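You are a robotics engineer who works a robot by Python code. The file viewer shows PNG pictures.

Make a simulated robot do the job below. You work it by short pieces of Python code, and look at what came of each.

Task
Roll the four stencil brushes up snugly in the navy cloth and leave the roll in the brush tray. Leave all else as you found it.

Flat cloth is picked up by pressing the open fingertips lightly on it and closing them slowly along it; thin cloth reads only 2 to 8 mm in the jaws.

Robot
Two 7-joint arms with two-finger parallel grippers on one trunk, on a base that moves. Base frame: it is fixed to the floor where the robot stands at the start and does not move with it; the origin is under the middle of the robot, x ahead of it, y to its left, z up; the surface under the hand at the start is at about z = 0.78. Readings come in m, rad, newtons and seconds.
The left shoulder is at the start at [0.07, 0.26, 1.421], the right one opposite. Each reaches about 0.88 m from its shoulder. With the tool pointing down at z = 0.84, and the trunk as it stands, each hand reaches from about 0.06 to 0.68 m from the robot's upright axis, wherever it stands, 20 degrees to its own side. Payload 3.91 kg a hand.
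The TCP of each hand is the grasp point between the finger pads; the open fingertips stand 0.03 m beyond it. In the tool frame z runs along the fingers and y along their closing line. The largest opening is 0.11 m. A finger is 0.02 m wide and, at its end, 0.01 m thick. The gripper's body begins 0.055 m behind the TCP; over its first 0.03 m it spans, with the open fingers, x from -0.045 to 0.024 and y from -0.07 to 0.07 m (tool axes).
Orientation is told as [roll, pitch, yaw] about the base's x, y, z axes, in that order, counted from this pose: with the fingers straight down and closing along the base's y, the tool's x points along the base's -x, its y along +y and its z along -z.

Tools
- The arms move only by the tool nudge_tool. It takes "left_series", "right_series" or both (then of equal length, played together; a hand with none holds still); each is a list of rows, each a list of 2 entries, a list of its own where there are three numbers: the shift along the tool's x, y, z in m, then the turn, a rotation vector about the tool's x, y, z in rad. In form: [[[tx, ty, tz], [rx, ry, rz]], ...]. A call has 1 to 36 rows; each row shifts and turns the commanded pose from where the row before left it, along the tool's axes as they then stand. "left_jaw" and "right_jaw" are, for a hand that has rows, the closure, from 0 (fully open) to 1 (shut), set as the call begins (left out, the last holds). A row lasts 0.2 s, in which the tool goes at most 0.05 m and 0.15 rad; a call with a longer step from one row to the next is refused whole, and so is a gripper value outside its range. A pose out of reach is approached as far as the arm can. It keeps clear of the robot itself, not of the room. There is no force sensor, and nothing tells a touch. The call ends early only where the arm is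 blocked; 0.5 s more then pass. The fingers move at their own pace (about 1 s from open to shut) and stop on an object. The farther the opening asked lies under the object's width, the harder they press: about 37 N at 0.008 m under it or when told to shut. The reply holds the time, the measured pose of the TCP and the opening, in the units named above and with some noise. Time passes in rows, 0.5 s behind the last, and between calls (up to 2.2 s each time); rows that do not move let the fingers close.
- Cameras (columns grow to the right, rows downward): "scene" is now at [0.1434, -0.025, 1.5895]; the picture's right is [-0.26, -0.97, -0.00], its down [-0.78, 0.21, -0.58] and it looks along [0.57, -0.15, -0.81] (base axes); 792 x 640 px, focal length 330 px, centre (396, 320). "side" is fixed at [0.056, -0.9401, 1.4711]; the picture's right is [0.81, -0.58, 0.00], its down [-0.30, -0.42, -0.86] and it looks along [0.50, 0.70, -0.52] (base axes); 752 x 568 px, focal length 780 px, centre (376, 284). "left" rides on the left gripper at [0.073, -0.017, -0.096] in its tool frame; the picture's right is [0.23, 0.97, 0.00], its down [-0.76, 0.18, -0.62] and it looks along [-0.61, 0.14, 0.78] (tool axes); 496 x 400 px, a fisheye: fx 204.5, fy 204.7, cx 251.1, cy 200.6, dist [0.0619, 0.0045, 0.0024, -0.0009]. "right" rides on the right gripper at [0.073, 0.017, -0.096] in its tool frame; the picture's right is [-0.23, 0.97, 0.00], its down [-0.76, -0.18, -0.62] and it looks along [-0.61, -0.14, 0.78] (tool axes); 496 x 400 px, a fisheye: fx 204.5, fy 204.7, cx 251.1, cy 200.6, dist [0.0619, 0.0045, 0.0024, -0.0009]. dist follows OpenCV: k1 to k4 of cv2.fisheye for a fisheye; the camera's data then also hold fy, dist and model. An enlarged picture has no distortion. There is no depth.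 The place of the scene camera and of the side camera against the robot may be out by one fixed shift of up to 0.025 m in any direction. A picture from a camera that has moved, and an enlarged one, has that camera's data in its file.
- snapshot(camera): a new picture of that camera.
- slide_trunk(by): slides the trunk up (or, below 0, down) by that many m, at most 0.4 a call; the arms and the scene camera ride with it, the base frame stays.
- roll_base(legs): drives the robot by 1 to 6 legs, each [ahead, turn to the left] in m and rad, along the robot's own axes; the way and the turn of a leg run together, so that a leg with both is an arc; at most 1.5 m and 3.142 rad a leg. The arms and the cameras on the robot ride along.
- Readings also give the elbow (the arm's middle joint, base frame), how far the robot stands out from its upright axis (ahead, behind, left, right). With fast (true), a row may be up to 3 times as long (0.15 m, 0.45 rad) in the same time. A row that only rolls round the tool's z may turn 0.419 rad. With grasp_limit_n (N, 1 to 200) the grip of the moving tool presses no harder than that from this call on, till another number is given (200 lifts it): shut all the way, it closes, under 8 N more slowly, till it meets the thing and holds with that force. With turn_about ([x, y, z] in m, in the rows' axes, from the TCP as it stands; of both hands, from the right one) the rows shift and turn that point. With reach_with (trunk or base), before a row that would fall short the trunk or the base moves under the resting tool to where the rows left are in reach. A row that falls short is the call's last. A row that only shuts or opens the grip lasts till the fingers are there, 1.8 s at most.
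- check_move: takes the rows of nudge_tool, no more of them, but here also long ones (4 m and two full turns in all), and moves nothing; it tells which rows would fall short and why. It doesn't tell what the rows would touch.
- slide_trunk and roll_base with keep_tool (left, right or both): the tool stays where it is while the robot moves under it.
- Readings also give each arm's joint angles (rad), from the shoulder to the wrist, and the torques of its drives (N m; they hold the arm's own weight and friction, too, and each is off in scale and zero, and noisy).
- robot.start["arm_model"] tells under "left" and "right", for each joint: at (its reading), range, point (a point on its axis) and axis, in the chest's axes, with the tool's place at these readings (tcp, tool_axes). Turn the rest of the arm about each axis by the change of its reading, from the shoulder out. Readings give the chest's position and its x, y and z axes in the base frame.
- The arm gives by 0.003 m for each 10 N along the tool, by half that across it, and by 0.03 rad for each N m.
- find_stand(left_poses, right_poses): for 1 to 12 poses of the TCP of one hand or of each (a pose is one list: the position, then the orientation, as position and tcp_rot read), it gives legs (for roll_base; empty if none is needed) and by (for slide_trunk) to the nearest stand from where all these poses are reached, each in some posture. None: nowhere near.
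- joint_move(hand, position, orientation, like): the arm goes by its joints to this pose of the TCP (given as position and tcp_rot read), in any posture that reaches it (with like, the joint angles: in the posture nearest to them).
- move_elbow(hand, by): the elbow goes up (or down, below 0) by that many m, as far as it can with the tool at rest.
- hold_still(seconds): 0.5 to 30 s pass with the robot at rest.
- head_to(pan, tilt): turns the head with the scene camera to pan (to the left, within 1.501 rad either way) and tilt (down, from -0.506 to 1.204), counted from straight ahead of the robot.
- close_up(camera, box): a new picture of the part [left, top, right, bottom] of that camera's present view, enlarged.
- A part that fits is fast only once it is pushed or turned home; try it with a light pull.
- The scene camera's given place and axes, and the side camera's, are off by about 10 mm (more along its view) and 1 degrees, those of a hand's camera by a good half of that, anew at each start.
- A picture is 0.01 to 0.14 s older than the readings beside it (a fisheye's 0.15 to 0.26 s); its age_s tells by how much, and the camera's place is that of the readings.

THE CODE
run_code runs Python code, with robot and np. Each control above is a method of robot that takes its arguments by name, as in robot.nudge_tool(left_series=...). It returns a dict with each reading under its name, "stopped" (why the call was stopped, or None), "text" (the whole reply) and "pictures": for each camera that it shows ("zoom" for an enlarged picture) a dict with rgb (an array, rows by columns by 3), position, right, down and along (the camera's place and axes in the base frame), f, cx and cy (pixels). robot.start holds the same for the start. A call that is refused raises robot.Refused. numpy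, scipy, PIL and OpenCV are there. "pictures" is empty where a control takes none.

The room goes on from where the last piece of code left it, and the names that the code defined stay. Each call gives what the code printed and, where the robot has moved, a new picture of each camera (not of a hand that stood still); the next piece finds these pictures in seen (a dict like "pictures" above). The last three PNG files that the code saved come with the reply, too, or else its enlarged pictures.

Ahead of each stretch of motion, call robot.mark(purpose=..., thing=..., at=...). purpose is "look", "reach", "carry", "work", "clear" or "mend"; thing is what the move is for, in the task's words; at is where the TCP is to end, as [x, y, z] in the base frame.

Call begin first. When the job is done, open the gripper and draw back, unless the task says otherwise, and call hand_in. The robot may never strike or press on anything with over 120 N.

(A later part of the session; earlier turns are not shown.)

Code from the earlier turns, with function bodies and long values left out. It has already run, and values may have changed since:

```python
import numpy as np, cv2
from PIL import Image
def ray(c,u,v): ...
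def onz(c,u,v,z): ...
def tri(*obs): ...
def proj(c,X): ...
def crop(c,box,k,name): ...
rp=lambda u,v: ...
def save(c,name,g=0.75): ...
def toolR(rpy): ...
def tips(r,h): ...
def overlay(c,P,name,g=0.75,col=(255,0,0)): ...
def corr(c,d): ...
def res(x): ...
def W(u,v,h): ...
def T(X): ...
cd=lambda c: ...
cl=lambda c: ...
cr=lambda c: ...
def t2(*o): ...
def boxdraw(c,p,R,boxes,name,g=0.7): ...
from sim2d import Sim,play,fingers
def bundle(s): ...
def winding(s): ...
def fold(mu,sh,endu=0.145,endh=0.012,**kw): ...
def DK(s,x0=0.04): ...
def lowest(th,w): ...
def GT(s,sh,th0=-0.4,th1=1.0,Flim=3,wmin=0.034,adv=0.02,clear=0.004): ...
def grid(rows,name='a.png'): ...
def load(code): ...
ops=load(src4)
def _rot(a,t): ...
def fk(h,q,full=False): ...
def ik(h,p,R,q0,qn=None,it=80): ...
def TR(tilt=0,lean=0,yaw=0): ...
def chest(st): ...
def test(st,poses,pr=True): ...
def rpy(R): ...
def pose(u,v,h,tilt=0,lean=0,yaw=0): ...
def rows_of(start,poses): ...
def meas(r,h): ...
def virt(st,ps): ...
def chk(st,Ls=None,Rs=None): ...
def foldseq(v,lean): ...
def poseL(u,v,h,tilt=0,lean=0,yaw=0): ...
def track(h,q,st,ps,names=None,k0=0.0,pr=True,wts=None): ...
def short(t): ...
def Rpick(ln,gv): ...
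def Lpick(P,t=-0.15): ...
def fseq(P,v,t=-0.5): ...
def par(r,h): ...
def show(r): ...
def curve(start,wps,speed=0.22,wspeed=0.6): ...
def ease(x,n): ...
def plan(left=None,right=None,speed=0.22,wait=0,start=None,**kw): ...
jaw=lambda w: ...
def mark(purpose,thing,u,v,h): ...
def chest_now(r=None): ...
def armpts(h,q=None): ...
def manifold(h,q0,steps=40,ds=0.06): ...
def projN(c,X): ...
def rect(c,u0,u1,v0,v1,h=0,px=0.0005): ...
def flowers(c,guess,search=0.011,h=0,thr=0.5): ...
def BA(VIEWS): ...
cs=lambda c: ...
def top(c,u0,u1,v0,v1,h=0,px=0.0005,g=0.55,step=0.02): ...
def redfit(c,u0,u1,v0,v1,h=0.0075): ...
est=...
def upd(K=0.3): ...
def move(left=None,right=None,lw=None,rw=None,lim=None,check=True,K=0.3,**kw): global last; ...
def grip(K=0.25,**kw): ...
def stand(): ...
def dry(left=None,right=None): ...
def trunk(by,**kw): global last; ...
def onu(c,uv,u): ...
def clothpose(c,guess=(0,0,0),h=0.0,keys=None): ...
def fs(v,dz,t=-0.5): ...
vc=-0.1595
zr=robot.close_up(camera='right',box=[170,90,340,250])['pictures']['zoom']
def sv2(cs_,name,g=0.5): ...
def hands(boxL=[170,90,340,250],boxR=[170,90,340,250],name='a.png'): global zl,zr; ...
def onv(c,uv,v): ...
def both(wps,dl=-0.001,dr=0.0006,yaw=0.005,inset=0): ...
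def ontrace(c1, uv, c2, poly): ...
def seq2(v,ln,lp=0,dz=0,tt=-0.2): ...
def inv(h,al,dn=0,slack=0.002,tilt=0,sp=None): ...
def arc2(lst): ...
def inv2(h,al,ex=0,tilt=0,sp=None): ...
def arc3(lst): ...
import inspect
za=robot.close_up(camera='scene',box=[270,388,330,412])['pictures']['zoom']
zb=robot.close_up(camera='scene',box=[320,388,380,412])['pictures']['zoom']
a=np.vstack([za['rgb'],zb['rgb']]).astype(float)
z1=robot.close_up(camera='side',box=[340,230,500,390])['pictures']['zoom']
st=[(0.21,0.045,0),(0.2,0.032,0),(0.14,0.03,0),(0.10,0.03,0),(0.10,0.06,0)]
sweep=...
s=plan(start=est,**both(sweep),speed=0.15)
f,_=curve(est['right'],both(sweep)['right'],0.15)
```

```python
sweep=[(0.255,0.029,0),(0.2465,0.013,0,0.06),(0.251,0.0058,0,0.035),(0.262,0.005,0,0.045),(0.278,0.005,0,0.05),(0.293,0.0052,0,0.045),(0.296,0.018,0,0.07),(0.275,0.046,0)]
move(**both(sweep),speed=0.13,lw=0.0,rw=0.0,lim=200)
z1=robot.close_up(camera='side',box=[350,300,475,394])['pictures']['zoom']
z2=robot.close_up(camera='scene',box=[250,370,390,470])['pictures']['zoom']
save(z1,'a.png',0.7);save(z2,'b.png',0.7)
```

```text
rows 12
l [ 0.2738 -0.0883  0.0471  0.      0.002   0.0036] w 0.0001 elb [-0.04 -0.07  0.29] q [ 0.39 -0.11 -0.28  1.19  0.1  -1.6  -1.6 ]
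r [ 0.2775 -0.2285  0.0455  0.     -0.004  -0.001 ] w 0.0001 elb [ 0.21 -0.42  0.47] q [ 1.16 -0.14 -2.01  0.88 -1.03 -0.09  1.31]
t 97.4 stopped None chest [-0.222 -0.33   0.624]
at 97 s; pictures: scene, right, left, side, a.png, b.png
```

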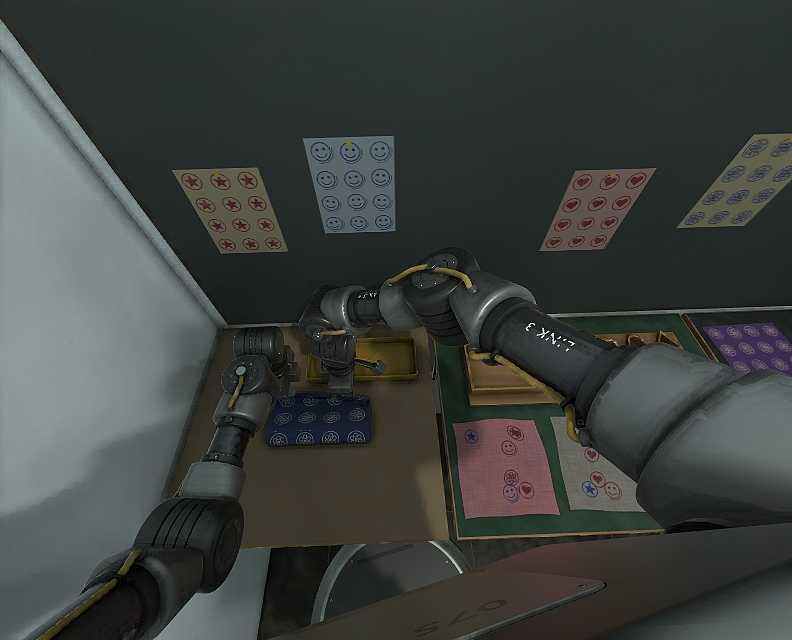

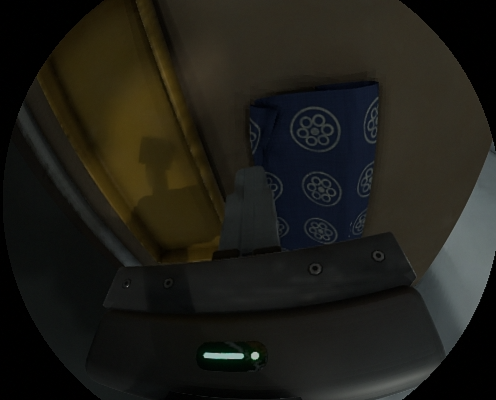

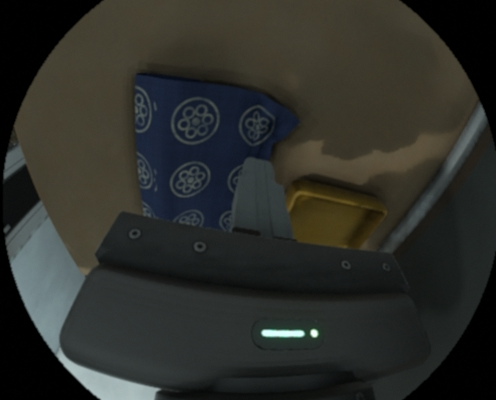

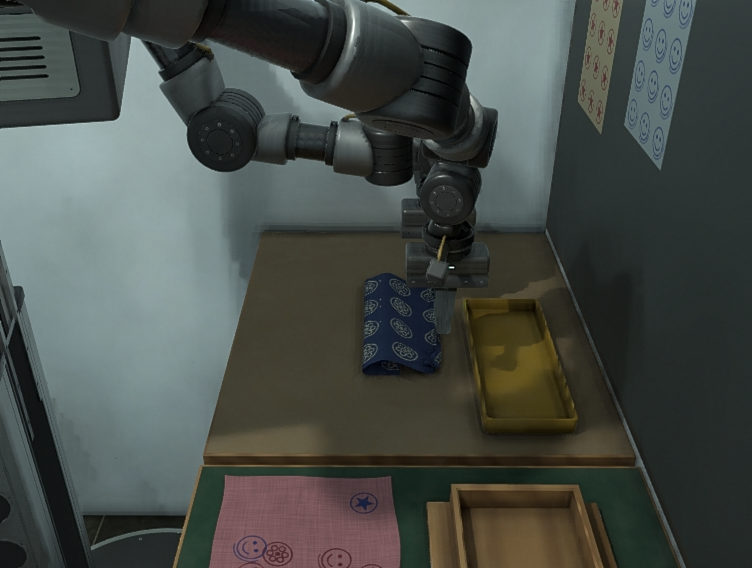

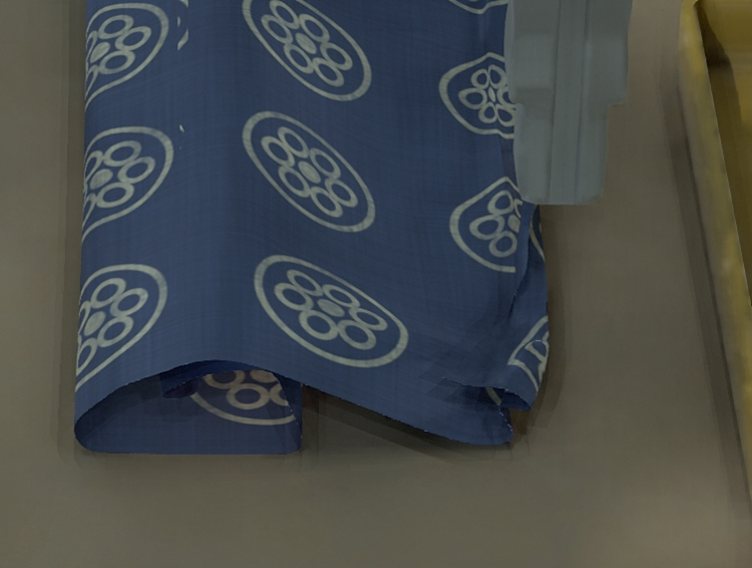

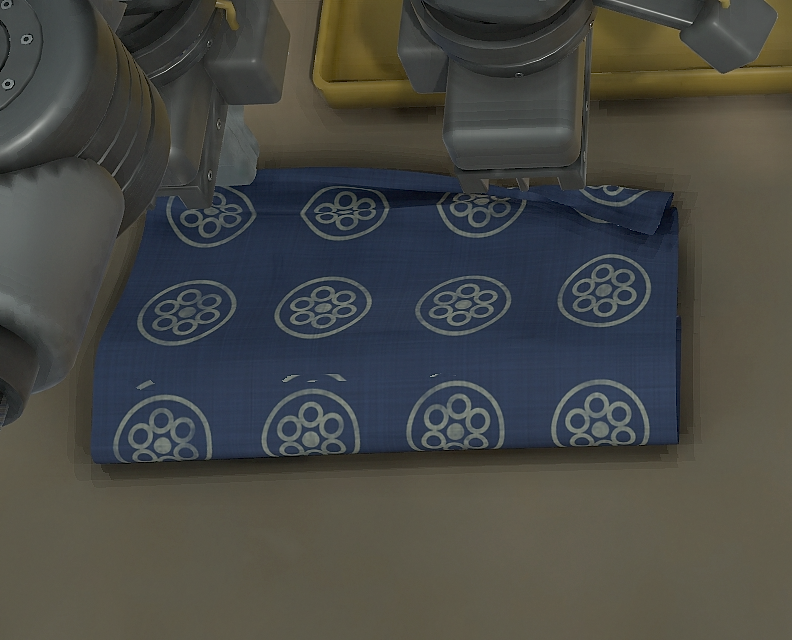

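```python
hands([190,70,320,200],[215,75,345,205])
za=robot.close_up(camera='scene',box=[265,382,325,412])['pictures']['zoom']
zb=robot.close_up(camera='scene',box=[320,382,380,412])['pictures']['zoom']
a=np.vstack([za['rgb'],zb['rgb']]).astype(float)
Image.fromarray(np.clip(255*(a/255*1.6)**0.7,0,255).astype(np.uint8)).save('b.png')
z1=robot.close_up(camera='side',box=[350,255,500,385])['pictures']['zoom']
save(z1,'c.png',0.6)
```

```text
at 97 s; pictures: a.png, b.png, c.png
```

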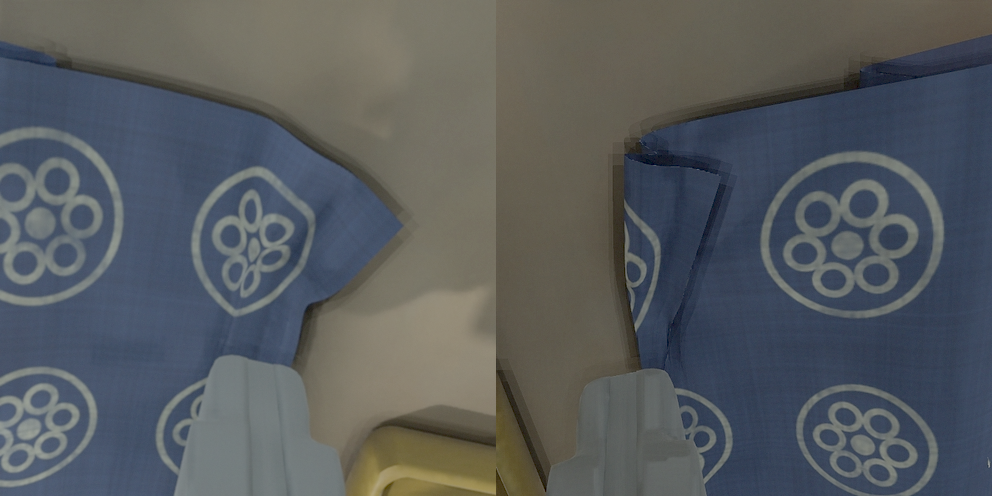

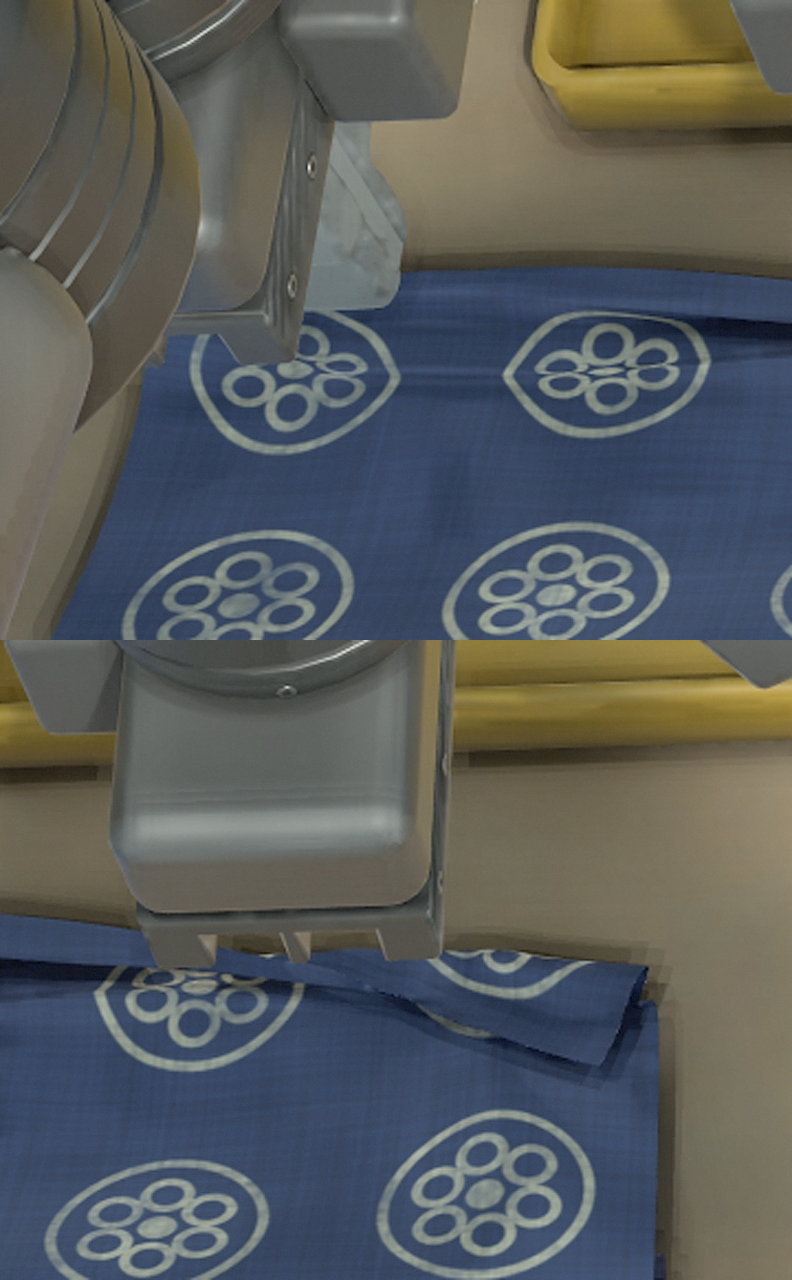

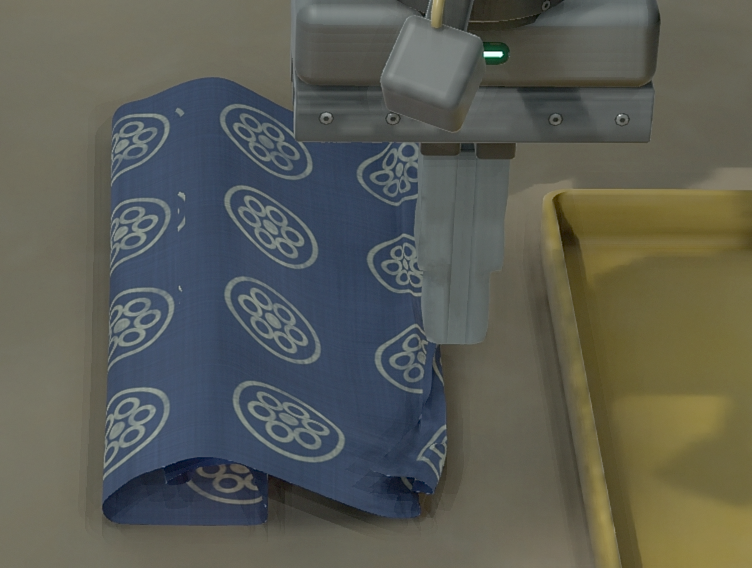

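```python
import time,os,copy
print(os.cpu_count())
def mkstate(N=17,t=0.0012,mu=None,seed=0,**kw):
    rg=np.random.default_rng(seed)
    r=0.0075;z=2*t+r
    discs=[(0.1705,z),(0.1856,z),(0.2045,z),(0.195,z+0.0118)]
    s=Sim(discs,N=N,t=t,mu=mu,r=r,**kw)
    e=0.0006
    pts=[(0.178,0.0255),(0.19,0.0312+e),(0.199,0.0312+e),(0.2135,0.018),(0.216,0.008),(0.211,t),(0.165,t),(0.159,0.008),(0.161,0.018),(0.175,0.0285),(0.19,0.0355),(0.201,0.0355),(0.22,0.022),(0.24,0.009),(0.256,t+0.001),(0.5,t)]
    p=np.array(pts);d=np.r_[0,np.cumsum(np.linalg.norm(np.diff(p,axis=0),axis=1))]
    dd=np.linspace(0,d[-1],4000);q=np.c_[np.interp(dd,d,p[:,0]),np.interp(dd,d,p[:,1])]
    L=0.28;s.l=L/(N-1);P=[q[0]];i=0
    while len(P)<N:
        while np.linalg.norm(q[i]-P[-1])<s.l:i+=1
        P.append(q[i])
    s.x[:2*N]=np.array(P).ravel()
    for i in range(60):s.step([])
    return s
t0=time.time();S0=mkstate(N=29);print(time.time()-t0)
Image.fromarray(S0.draw(x0=0.08,w=0.24,hh=0.06,k=3000)).save('a.png')
```

```text
2
0.37259507179260254
at 97 s; pictures: a.png
```

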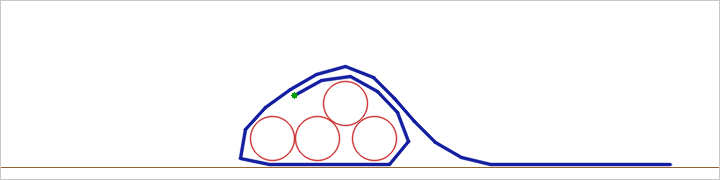

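```python
def grid(rows):
    w=max(len(r) for r in rows);bl=np.full_like(rows[0][0],255)
    return np.vstack([np.hstack(r+[bl]*(w-len(r))) for r in rows])
def run(s,wps,sh=None,**kw):
    ops.play(s,wps,shots=sh,**kw)
dk=dict(x0=0.09,w=0.15,hh=0.055,k=1700)
rows=[];t0=time.time()
for mu,hs,h2 in[(dict(floor=0.5,cd=0.6,cc=0.6,f=1.0),0.0325,0.0325),(dict(floor=0.5,cd=0.6,cc=0.6,f=1.0),0.0325,0.027),(dict(floor=0.8,cd=0.8,cc=0.8,f=1.2),0.0325,0.0325),(dict(floor=0.8,cd=0.8,cc=0.8,f=1.2),0.0325,0.027),(dict(floor=0.35,cd=0.35,cc=0.35,f=1.0),0.0325,0.030)]:
    s=mkstate(N=29,mu=mu);sh=[]
    run(s,[(0.205,0.04,0,0,0),(0.203,hs,0,0,0.15,'dn'),(0.19,hs,0,0,0.2,'a'),(0.177,(hs+h2)/2,0,0,0.2,'b'),(0.164,h2,0,0,0.2,'c'),(0.15,h2,0,0,0.2,'d'),(0.15,0.05,0,0,0.2),(0.15,0.05,0,0,0.2,'up')],sh,**dk)
    rows.append(sh);print(time.time()-t0)
Image.fromarray(grid(rows)).save('a.png')
```

```text
2.731776475906372
4.775748252868652
7.390232563018799
10.26859998703003
12.674319982528687
at 97 s; pictures: a.png
```

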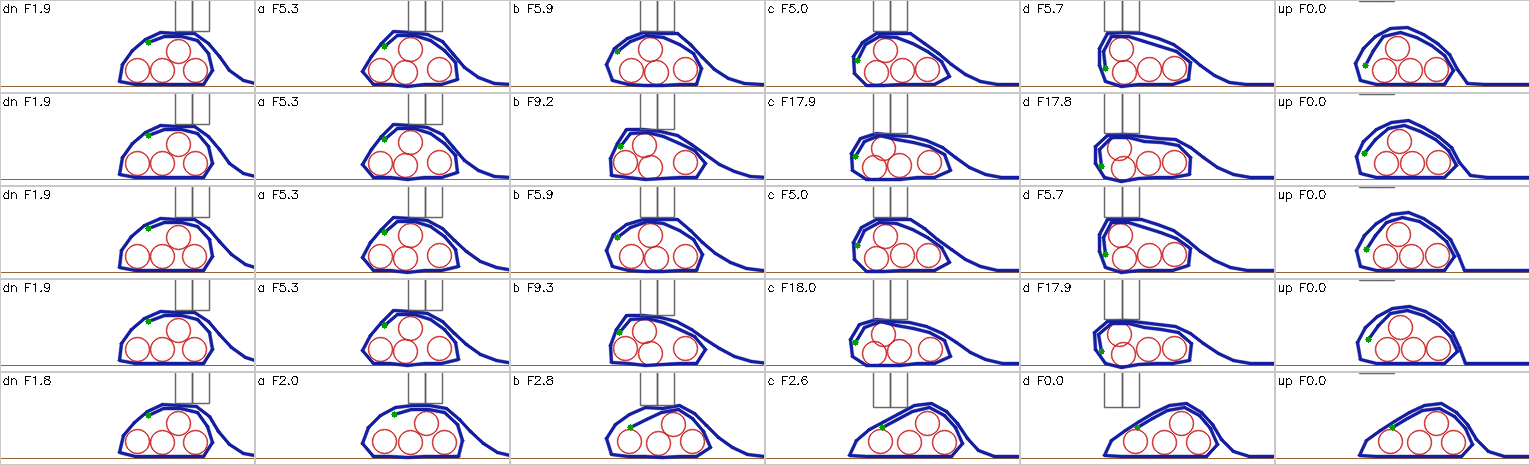

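```python
def info(s):
    P=s.P();D=s.Dc()[:,:2];c=D.mean(0);a=np.unwrap(np.arctan2(P[:,1]-c[1],P[:,0]-c[0]))
    i=np.argmax(P[len(P)//3:,1])+len(P)//3
    return 'c%.0f turn%.2f tail%.0f end%.0f'%(c[0]*1e3,abs(a[-1]-a[0])/2/np.pi,(len(P)-1-i)*s.l*1e3,P[-1,0]*1e3)
def stroke(s,sh,u0,L,hs,h2,dk=dk):
    n=4
    w=[(u0+0.002,0.042,0,0,0),(u0,hs,0,0,0.15)]
    for i in range(1,n+1):
        w.append((u0-L*i/n,hs+(h2-hs)*max(0,(i-1)/(n-1)),0,0,L/n/0.07)+(('s',) if i%2==0 else ()))
    w+=[(u0-L,0.05,0,0,0.2),(u0-L,0.05,0,0,0.25)]
    run(s,w,sh,**dk);s.fing=[];sh.append(s.draw(txt=info(s),**dk))
rows=[];t0=time.time();dk=dict(x0=0.07,w=0.15,hh=0.05,k=1700)
for mu in[dict(floor=0.5,cd=0.6,cc=0.6,f=1.0),dict(floor=0.8,cd=0.8,cc=0.8,f=1.2)]:
  for L,hs,h2 in[(0.05,0.0325,0.0315),(0.07,0.0325,0.030),(0.085,0.0325,0.026)]:
    s=mkstate(N=25,mu=mu);sh=[];print(info(s))
    for k in range(2):
        D=s.Dc();u0=D[np.argmax(D[:,1]),0]+0.009
        stroke(s,sh,u0,L,hs,h2,dk)
    rows.append(sh)
print(time.time()-t0)
Image.fromarray(grid(rows)).save('a.png')
```

```text
c189 turn1.38 tail128 end304
c189 turn1.38 tail128 end304
c189 turn1.38 tail128 end304
c189 turn1.38 tail128 end305
c189 turn1.38 tail128 end305
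c189 turn1.38 tail128 end305
31.393917083740234
at 97 s; pictures: a.png
```

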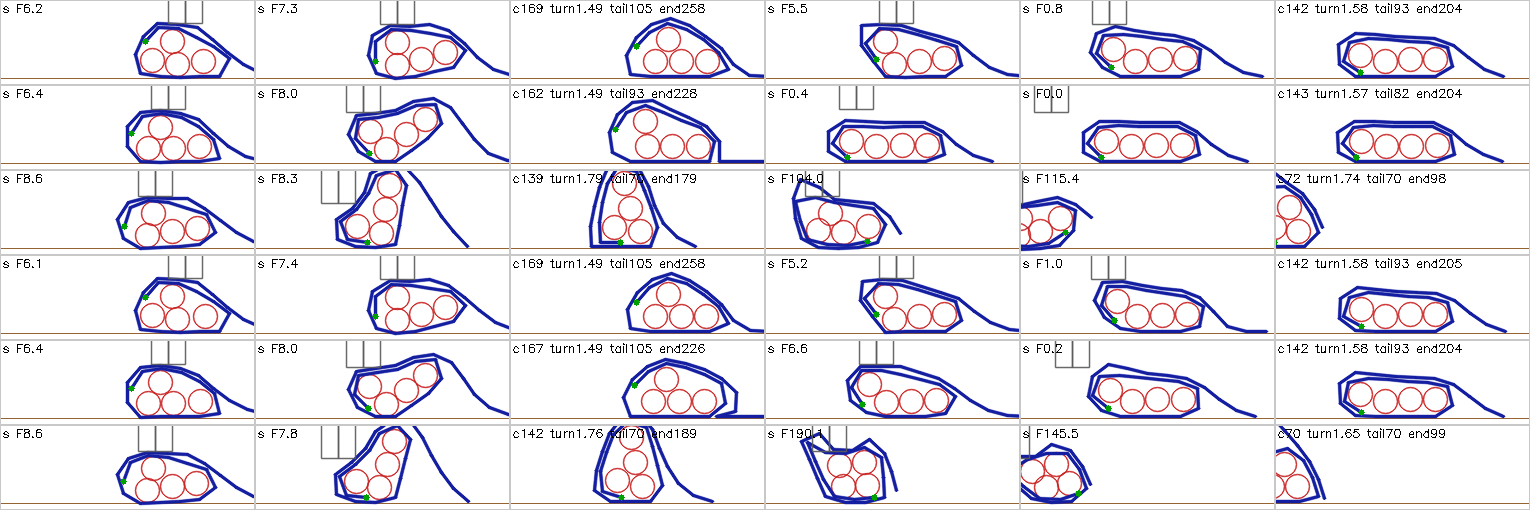

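```python
z2=robot.close_up(camera='scene',box=[250,370,390,470])['pictures']['zoom']
a=top(cs(z2),0.14,0.32,-0.30,-0.02,h=0.02,px=0.0004)
Image.fromarray(a).save('a.png')
z1=robot.close_up(camera='side',box=[350,265,460,385])['pictures']['zoom']
save(z1,'b.png',0.6)
st=[(0.235,0.047,0),(0.207,0.040,0),(0.202,0.032,0),(0.18,0.032,0),(0.155,0.0315,0),(0.15,0.05,0)]
for ins in(0.0,0.01,0.015):print(ins,dry(**both(st,inset=ins))[:300])
```

```text
0.0 every row is in reach
0.01 every row is in reach
0.015 every row is in reach
at 97 s; pictures: scene, side, a.png, b.png
```

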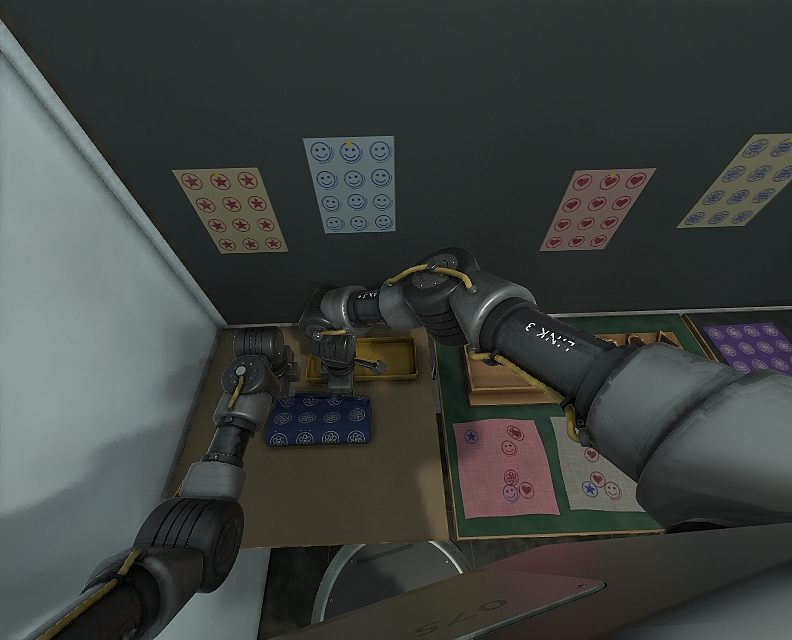

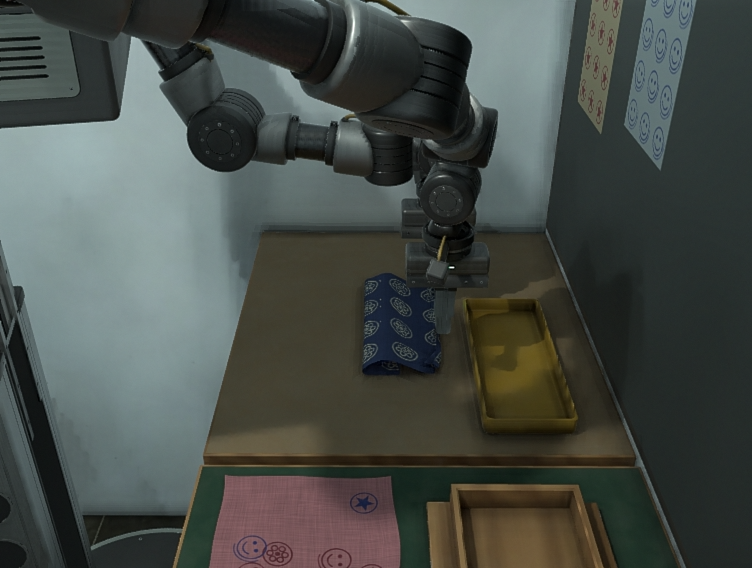

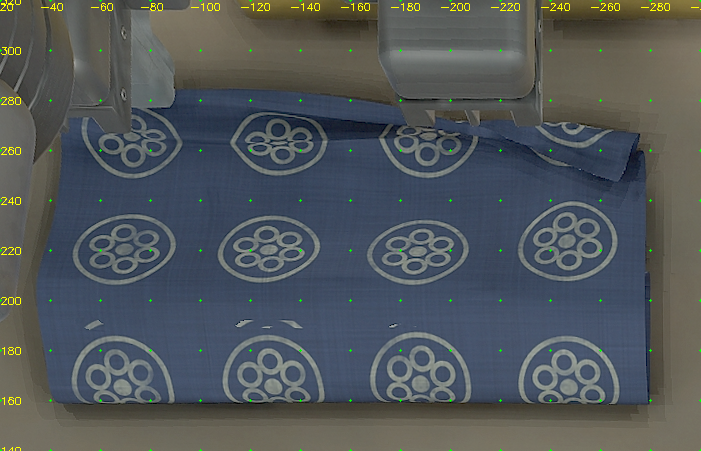

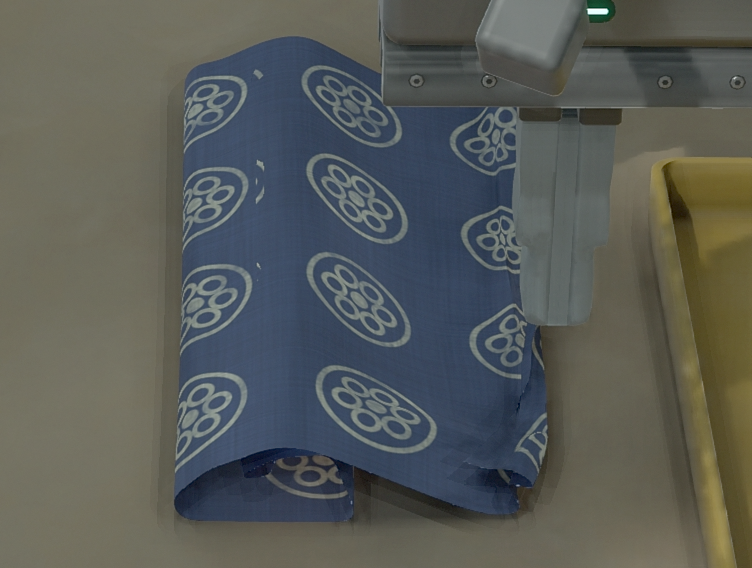

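```python
mark('work','roll the brushes up in the navy cloth',0.176,vc,0.032)
st=[(0.24,0.047,0),(0.211,0.042,0,0.10),(0.202,0.0335,0,0.05),(0.195,0.032,0,0.04),(0.176,0.032,0,0.05)]
move(**both(st,inset=0.010),speed=0.15)
z1=robot.close_up(camera='side',box=[335,290,465,388])['pictures']['zoom']
z2=robot.close_up(camera='scene',box=[250,375,390,475])['pictures']['zoom']
save(z1,'a.png',0.65);save(z2,'b.png',0.7)
```

```text
rows 8
l [ 0.1761 -0.0979  0.0303  0.001   0.001   0.0016] w 0.0001 elb [-0.13 -0.07  0.25] q [ 0.13 -0.04 -0.35  1.54  0.1  -1.67 -1.54]
r [ 0.1766 -0.2195  0.0315  0.      0.005   0.008 ] w 0.0001 elb [ 0.2  -0.43  0.44] q [ 1.08 -0.11 -1.97  1.19 -1.08 -0.33  1.54]
t 99.4 stopped None chest [-0.222 -0.33   0.624]
at 99 s; pictures: scene, right, left, side, a.png, b.png
```

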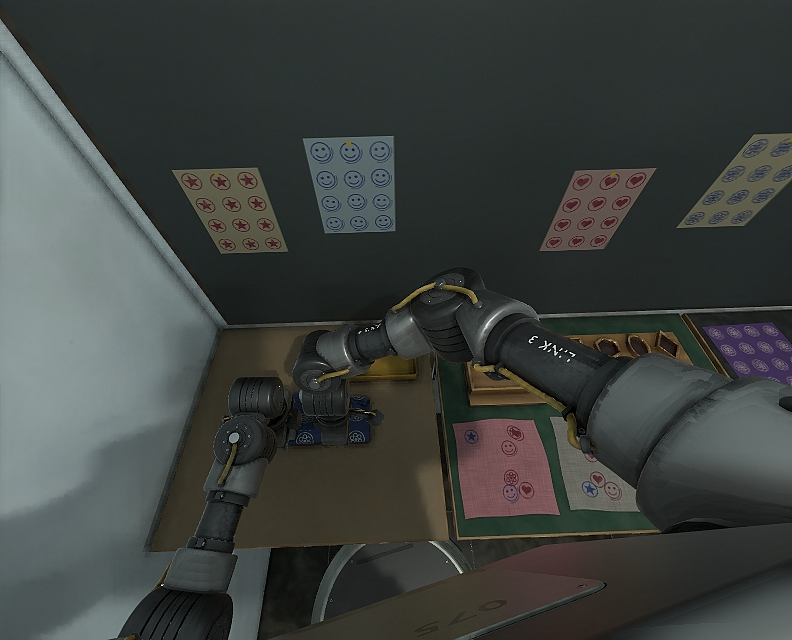

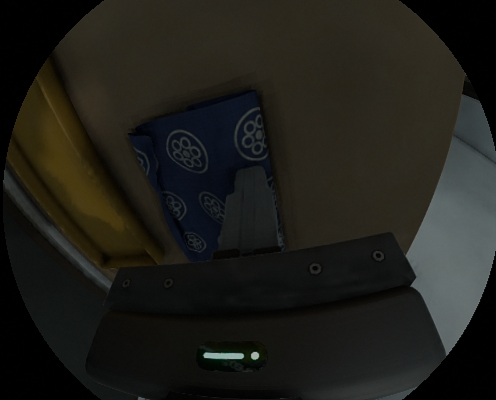

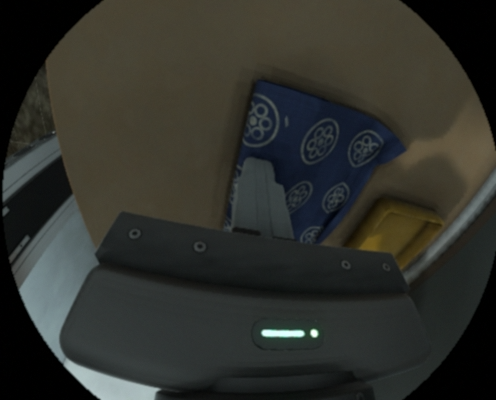

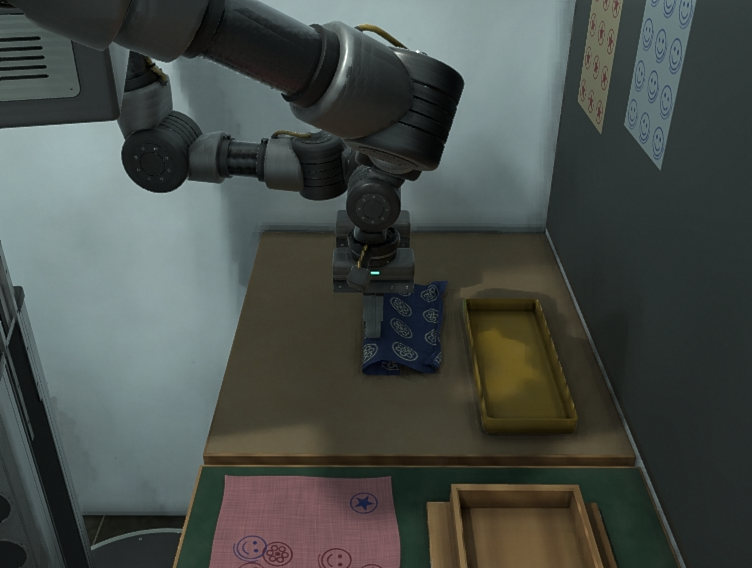

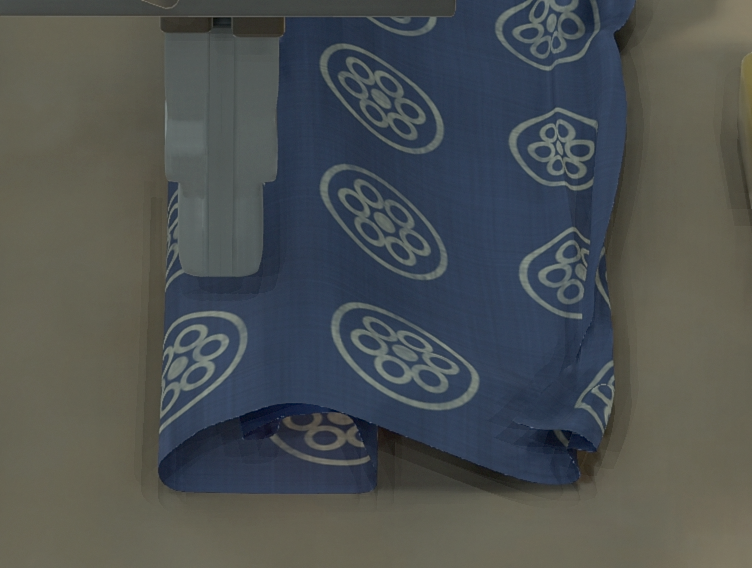

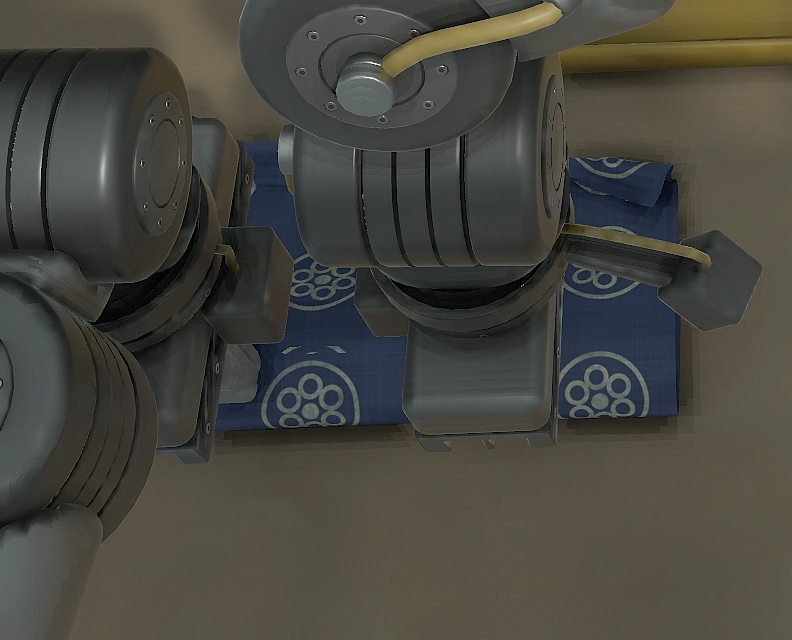

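```python
hands([215,60,335,180],[170,75,290,195])
zs=robot.close_up(camera='side',box=[345,320,425,380])['pictures']['zoom']
zc=robot.close_up(camera='scene',box=[335,405,385,450])['pictures']['zoom']
save(zs,'b.png',0.6);save(zc,'c.png',0.6)
```

```text
at 99 s; pictures: a.png, b.png, c.png
```

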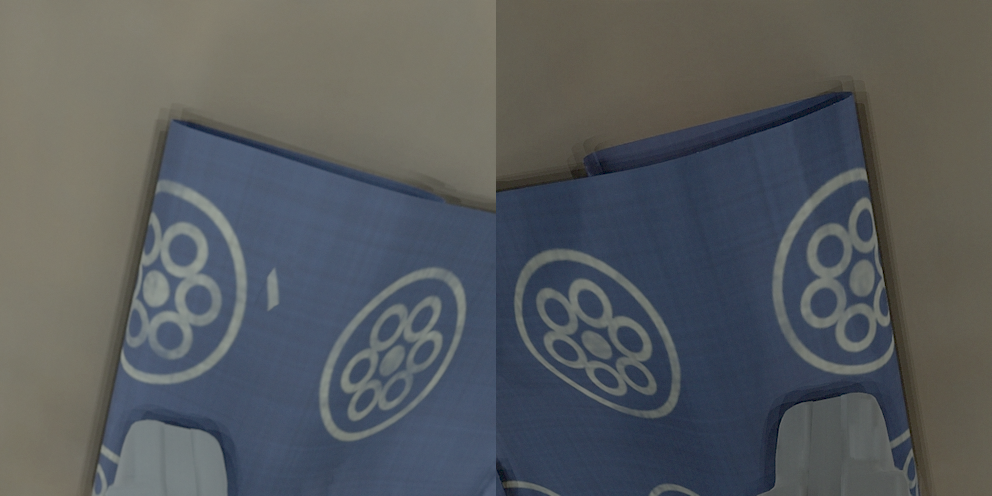

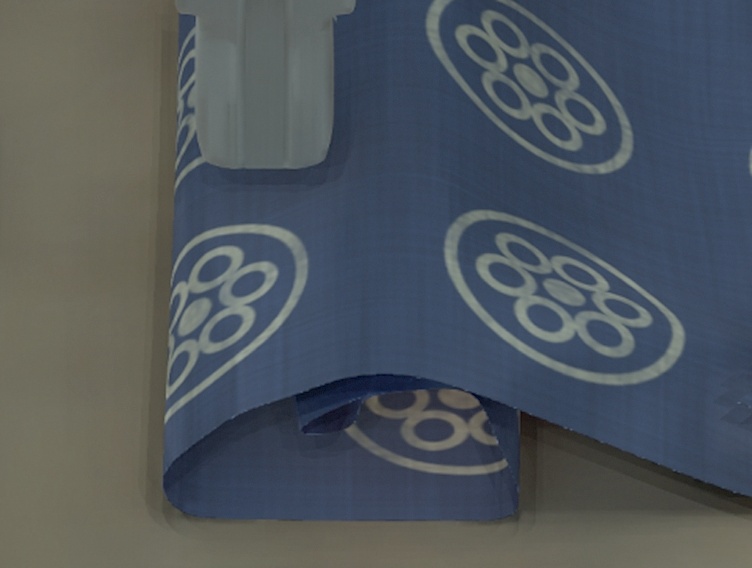

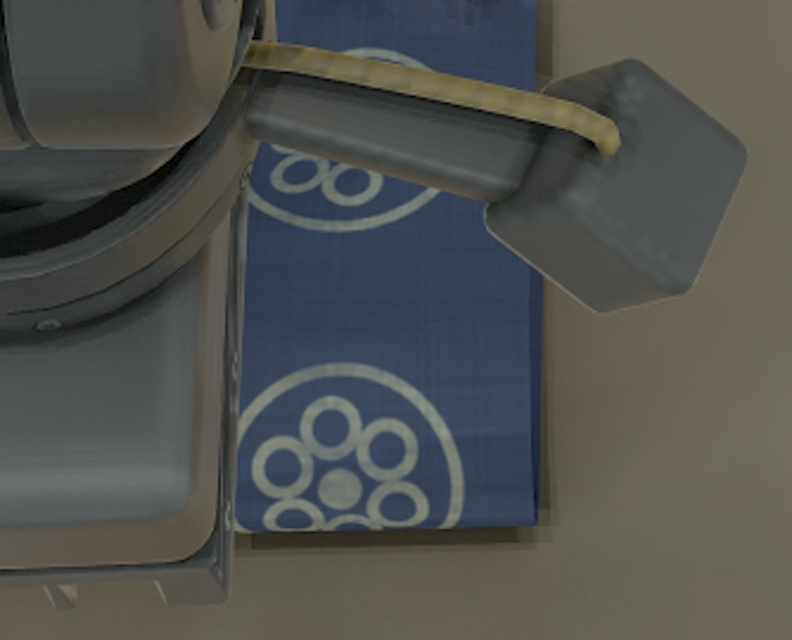

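```python
R_,S_,C_=cr(zr),cd(zs),cs(zc)
print('near centre',np.round(t2((R_,365,285),(S_,195,314)),4),np.round(t2((C_,339,489),(S_,195,314)),4))
print('far centre',np.round(t2((R_,101,345),(S_,565,292)),4))
print('petal top',np.round(t2((R_,328,300),(S_,246,284)),4), np.round(t2((R_,332,250),(S_,246,284)),4),np.round(t2((C_,331,428),(S_,246,284)),4))
edge=[(165,470),(200,437),(240,411),(300,391),(340,379),(385,373),(430,378),(480,393),(520,408),(580,432),(660,465)]
for p in edge:print(p,np.round(onv(S_,p,-0.2785),4))
print('bottom',[np.round(onv(S_,p,-0.2795),4) for p in[(190,516),(350,518),(510,517)]])
print('tip',[np.round(onv(S_,p,-0.2195-0.009),4) for p in[(215,166),(265,168),(315,166)]])
# silhouette of the ring
ring=[(225,227),(260,226),(290,235),(305,258),(302,290),(280,322),(240,360),(200,392)]
ringR=[(366,170),(335,180),(300,208),(282,245),(279,280),(290,325),(315,358),(350,368),(385,358)]
for p in ringR:print(p,np.round(ontrace(R_,p,S_,ring),4))
ring2=[(447,250),(456,222),(485,212),(540,226),(600,258),(655,300),(682,340),(665,372),(620,383),(560,368),(500,330),(460,288),(447,250)]
for p in [(180,400),(178,360),(155,315),(110,270),(60,250),(150,412)]:print(p,np.round(ontrace(R_,p,S_,ring2),4))
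```

```text
near centre [ 0.1657 -0.2441  0.0144  0.0004] [ 0.166  -0.247   0.0165  0.    ]
far centre [ 0.2227 -0.2456  0.0199  0.0003]
petal top [ 0.1734 -0.2452  0.0208  0.0005] [ 0.1715 -0.2573  0.0294  0.0024] [ 0.1741 -0.246   0.0217  0.0002]
(165, 470) [ 0.1619 -0.2785  0.0106]
(200, 437) [ 0.1671 -0.2785  0.0169]
(240, 411) [ 0.1731 -0.2785  0.0218]
(300, 391) [ 0.1821 -0.2785  0.0256]
(340, 379) [ 0.1881 -0.2785  0.0279]
(385, 373) [ 0.1948 -0.2785  0.029 ]
(430, 378) [ 0.2015 -0.2785  0.0281]
(480, 393) [ 0.2091 -0.2785  0.0254]
(520, 408) [ 0.2151 -0.2785  0.0226]
(580, 432) [ 0.2242 -0.2785  0.0182]
(660, 465) [ 0.2365 -0.2785  0.0121]
bottom [array([ 0.1656, -0.2795,  0.0027]), array([ 0.1898, -0.2795,  0.0025]), array([ 0.214 , -0.2795,  0.0028])]
tip [array([ 0.169 , -0.2285,  0.0314]), array([ 0.1767, -0.2285,  0.031 ]), array([ 0.1845, -0.2285,  0.0315])]
(366, 170) [ 0.1607 -0.2662  0.0156 41.7546]
(335, 180) [ 0.1667 -0.2658  0.0157  1.7955]
(300, 208) [ 0.1738 -0.2638  0.0213  0.4841]
(282, 245) [ 0.175  -0.2657  0.0467  0.4608]
(279, 280) [ 0.178  -0.2583  0.0406  0.1774]
(290, 325) [ 0.18   -0.2461  0.0312  0.0747]
(315, 358) [ 0.1781 -0.2348  0.0238  0.2985]
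(350, 368) [ 0.1718 -0.2292  0.0203  0.2378]
(385, 358) [ 0.1664 -0.2043 -0.0305  0.1192]
(180, 400) [ 0.2271 -0.2077 -0.0236  0.293 ]
(178, 360) [ 0.2141 -0.231   0.0017  0.1054]
(155, 315) [ 0.2064 -0.2517  0.0258  0.1532]
(110, 270) [ 0.2108 -0.2625  0.0274  0.2314]
(60, 250) [ 0.2207 -0.2667  0.0219  0.289 ]
(150, 412) [ 0.218  -0.2286  0.0208  0.1468]
at 99 s; pictures: none, as the robot has not moved
```

```python
from scipy.spatial import ConvexHull
def mkstate(N=25,t=0.001,mu=None,gap=0.023,flap=0.017,tail=0.118,ph=0,**kw):
    r=0.0075;z=2*t+r
    discs=np.array([(0.1695,z),(0.1846,z),(0.1846+gap,z),(0.1846+gap/2,z+np.sqrt(0.0151**2-gap**2/4))])
    s=Sim(discs,N=N,t=t,mu=mu,r=r,**kw)
    def sup(a,off):
        n=np.array([np.cos(a),np.sin(a)]);return discs[np.argmax(discs@n)]+n*(r+off)
    A=np.radians(np.arange(110,-300,-2.))
    off=t+0.0007+np.clip((np.radians(-180)-A)/np.radians(50),0,1)*(2*t+0.0003)
    p=np.array([sup(a,o) for a,o in zip(A,off)]);p[:,1]=np.maximum(p[:,1],t)
    p=np.vstack([p[0]+flap*0.85*np.array([-np.cos(.36),-np.sin(.36)]),p,[(0.22,0.02),(0.24,0.009),(0.256,t+0.001),(0.5,t)]])
    d=np.r_[0,np.cumsum(np.linalg.norm(np.diff(p,axis=0),axis=1))]
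    itop=1+np.argmin(abs(A-np.radians(-270)));L=d[itop]+tail
    dd=np.linspace(0,d[-1],4000);q=np.c_[np.interp(dd,d,p[:,0]),np.interp(dd,d,p[:,1])]
    s.l=L/(N-1)*0.985;P=[q[0]];i=0
    while len(P)<N:
        while np.linalg.norm(q[i]-P[-1])<s.l:i+=1
        P.append(q[i])
    s.x[:2*N]=np.array(P).ravel()
    for i in range(60):s.step([])
    return s
def info(s):
    P=s.P();D=s.Dc()[:,:2];c=D.mean(0);a=np.unwrap(np.arctan2(P[:,1]-c[1],P[:,0]-c[0]))
    return 'tn%.2f w%.0f h%.0f R%.0f'%(abs(a[-1]-a[0])/2/np.pi,np.ptp(P[:,0])*1e3,P[:,1].max()*1e3,np.linalg.norm(P-c,axis=1).max()*1e3)
def pic(s,sh,txt=''):
    c=s.Dc()[:,:2].mean(0);s2=s
    dz=max(0,c[1]-0.03);x=s.x.copy();fo=s.fing
    s.x[1:2*s.N:2]-=dz;s.x[2*s.N+1::3]-=dz;s.fing=[f-np.array([0,dz,0,0,0]) for f in fo]
    sh.append(s.draw(x0=c[0]-0.06,w=0.12,hh=0.06,k=1700,txt=txt+' '+info(s)));s.x=x;s.fing=fo
def seg(s,a,b,dur,Flim=None):
    a=np.array(a,float);b=np.array(b,float);n=max(1,int(dur/s.h));w=a[3];Fm=0
    for i in range(n):
        q=a+(b-a)*(i+1)/n
        if Flim is not None:
            if s.F/2<Flim:w=max(0.02,w-0.03*s.h)
            q[3]=w
        s.step(ops.fingers(*q));Fm=max(Fm,s.F)
    s.Fm=Fm;return q
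def finish(s,sh,th0=0,th1=0,Flim=12,fh=0.004):
    D=s.Dc();uc=(D[:,0].min()+D[:,0].max())/2;w0=np.ptp(D[:,0])+0.036
    hc=fh+abs(np.sin(th0))*(w0/2+0.01)
    q=seg(s,(uc,0.045,th0,w0),(uc,hc,th0,w0),0.4)
    for k in range(40):
        w=q[3];q=seg(s,q,(uc,fh+abs(np.sin(th0))*(w/2+0.01),th0,w),0.05,Flim)
        if w-q[3]<0.0002:break
    pic(s,sh,'g');b0=s.Dc()[:,1].min()
    q=seg(s,q,(uc+0.02,0.085,th1,q[3]),0.6,Flim);q=seg(s,q,q,0.25,Flim)
    P=s.P();low=s.Dc()[:,1].min()-b0-0.002;hang=P[-1,1]
    pic(s,sh,'air')
    q=seg(s,q,q+[0,-max(0,hang-0.002),0,0],0.15,Flim);dh=s.Dc()[:,1].min()-b0-0.002
    dh=min(dh,q[1]-abs(np.sin(th1))*(q[3]/2+0.01)-0.0045)
    q=seg(s,q,q+[dh*0.6+0.005,-dh*0.7,0,0],0.4,Flim);q=seg(s,q,q+[dh*0.5+0.01,-dh*0.3,0,0],0.4,Flim)
    pic(s,sh,'land')
    q=seg(s,q,q+[0,0.001,0,0.016],0.3);q=seg(s,q,q+[0.06*np.sin(th1),0.06,0,0],0.4);s.fing=[]
    for i in range(50):s.step([])
    pic(s,sh,'end')
def stroke(s,sh,du,L,dh0,dh1,th=0):
    D=s.Dc();i=np.argmax(D[:,1]);u0=D[i,0]+du;top_=D[i,1]+s.r+4*s.t
    q=seg(s,(u0+0.003,0.045,th,0),(u0,top_+dh0,th,0),0.15)
    q=seg(s,q,(u0-L/2,top_+(dh0+dh1)/2,th,0),L/2/0.07);pic(s,sh,'F%.0f'%s.Fm)
    q=seg(s,q,(u0-L,top_+dh1,th,0),L/2/0.07);pic(s,sh,'F%.0f'%s.Fm)
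    q=seg(s,q,(u0-L,0.05,th,0),0.2);s.fing=[]
    for i in range(40):s.step([])
    pic(s,sh,'up')
mu1=dict(floor=0.6,cd=0.7,cc=0.6,f=1.0)
rows=[];t0=time.time()
for th0,th1 in[(0,0),(0,-0.5),(0.3,-0.5),(0.5,-0.6)]:
    s=mkstate(mu=mu1);sh=[];pic(s,sh);finish(s,sh,th0,th1);rows.append(sh)
for dh0,dh1 in[(-0.0015,-0.0015),(-0.0025,0.0)]:
    s=mkstate(mu=mu1);sh=[];stroke(s,sh,0.008,0.045,dh0,dh1);finish(s,sh);rows.append(sh)
print(time.time()-t0)
Image.fromarray(grid(rows)).save('a.png')
```

```text
30.969653129577637
at 99 s; pictures: a.png
```

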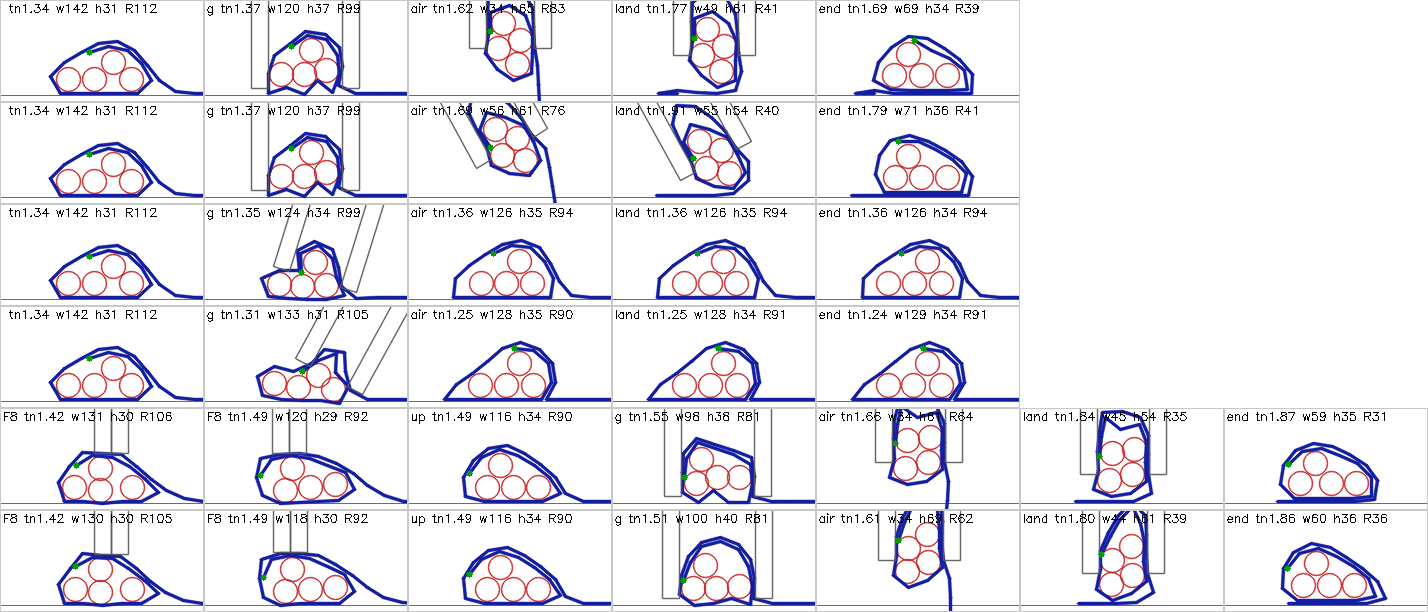

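```python
rs=[robot.close_up(camera='side',box=[345,320,425,380]) for i in range(12)]
print([k for k in rs[0].keys()])
def settle(n=10):
    rs=[robot.close_up(camera='side',box=[345,320,425,380]) for i in range(n)]
    out={}
    for h in('left','right'):
        a=np.array([par(r,h) for r in rs]);out[h]=a.mean(0);print(h,np.round(a.mean(0),4),np.round(a.std(0),4),'est',np.round(est[h],4))
    return out
try:o=settle()
except Exception as e:print(e)
save(rs[0]['pictures']['zoom'],'a.png',0.6)
```

```text
['stopped', 'text', '9.40 times; it has an f, cx and cy of its own', 'pictures']
'left_position'
at 99 s; pictures: a.png
```

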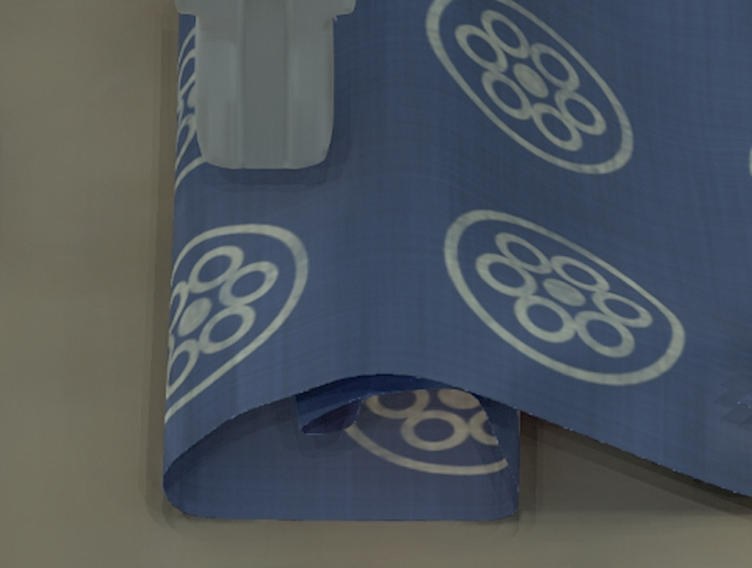

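```python
mark('work','roll the brushes up in the navy cloth',0.18,vc,0.0275)
st=[(0.191,0.0355,0,0.08),(0.204,0.033,0,0.05),(0.204,0.0272,0,0.025),(0.198,0.0268,0,0.03),(0.18,0.0272,0,0.04)]
move(**both(st,inset=0.010),speed=0.08)
z1=robot.close_up(camera='side',box=[335,290,465,388])['pictures']['zoom']
z2=robot.close_up(camera='scene',box=[250,375,390,475])['pictures']['zoom']
save(z1,'b.png',0.65);save(z2,'c.png',0.7);hands([200,50,360,210],[140,60,300,220])
```

```text
rows 8
l [ 0.1783 -0.1004  0.0281  0.001   0.001   0.0016] w 0.0001 elb [-0.13 -0.07  0.26] q [ 0.13 -0.04 -0.35  1.51  0.09 -1.66 -1.54]
r [ 0.1801 -0.2183  0.0268  0.001   0.005   0.008 ] w 0.0001 elb [ 0.2  -0.42  0.44] q [ 1.08 -0.13 -1.99  1.15 -1.05 -0.31  1.52]
t 101.5 stopped None chest [-0.222 -0.33   0.625]
at 102 s; pictures: scene, right, left, side, b.png, c.png, a.png
```

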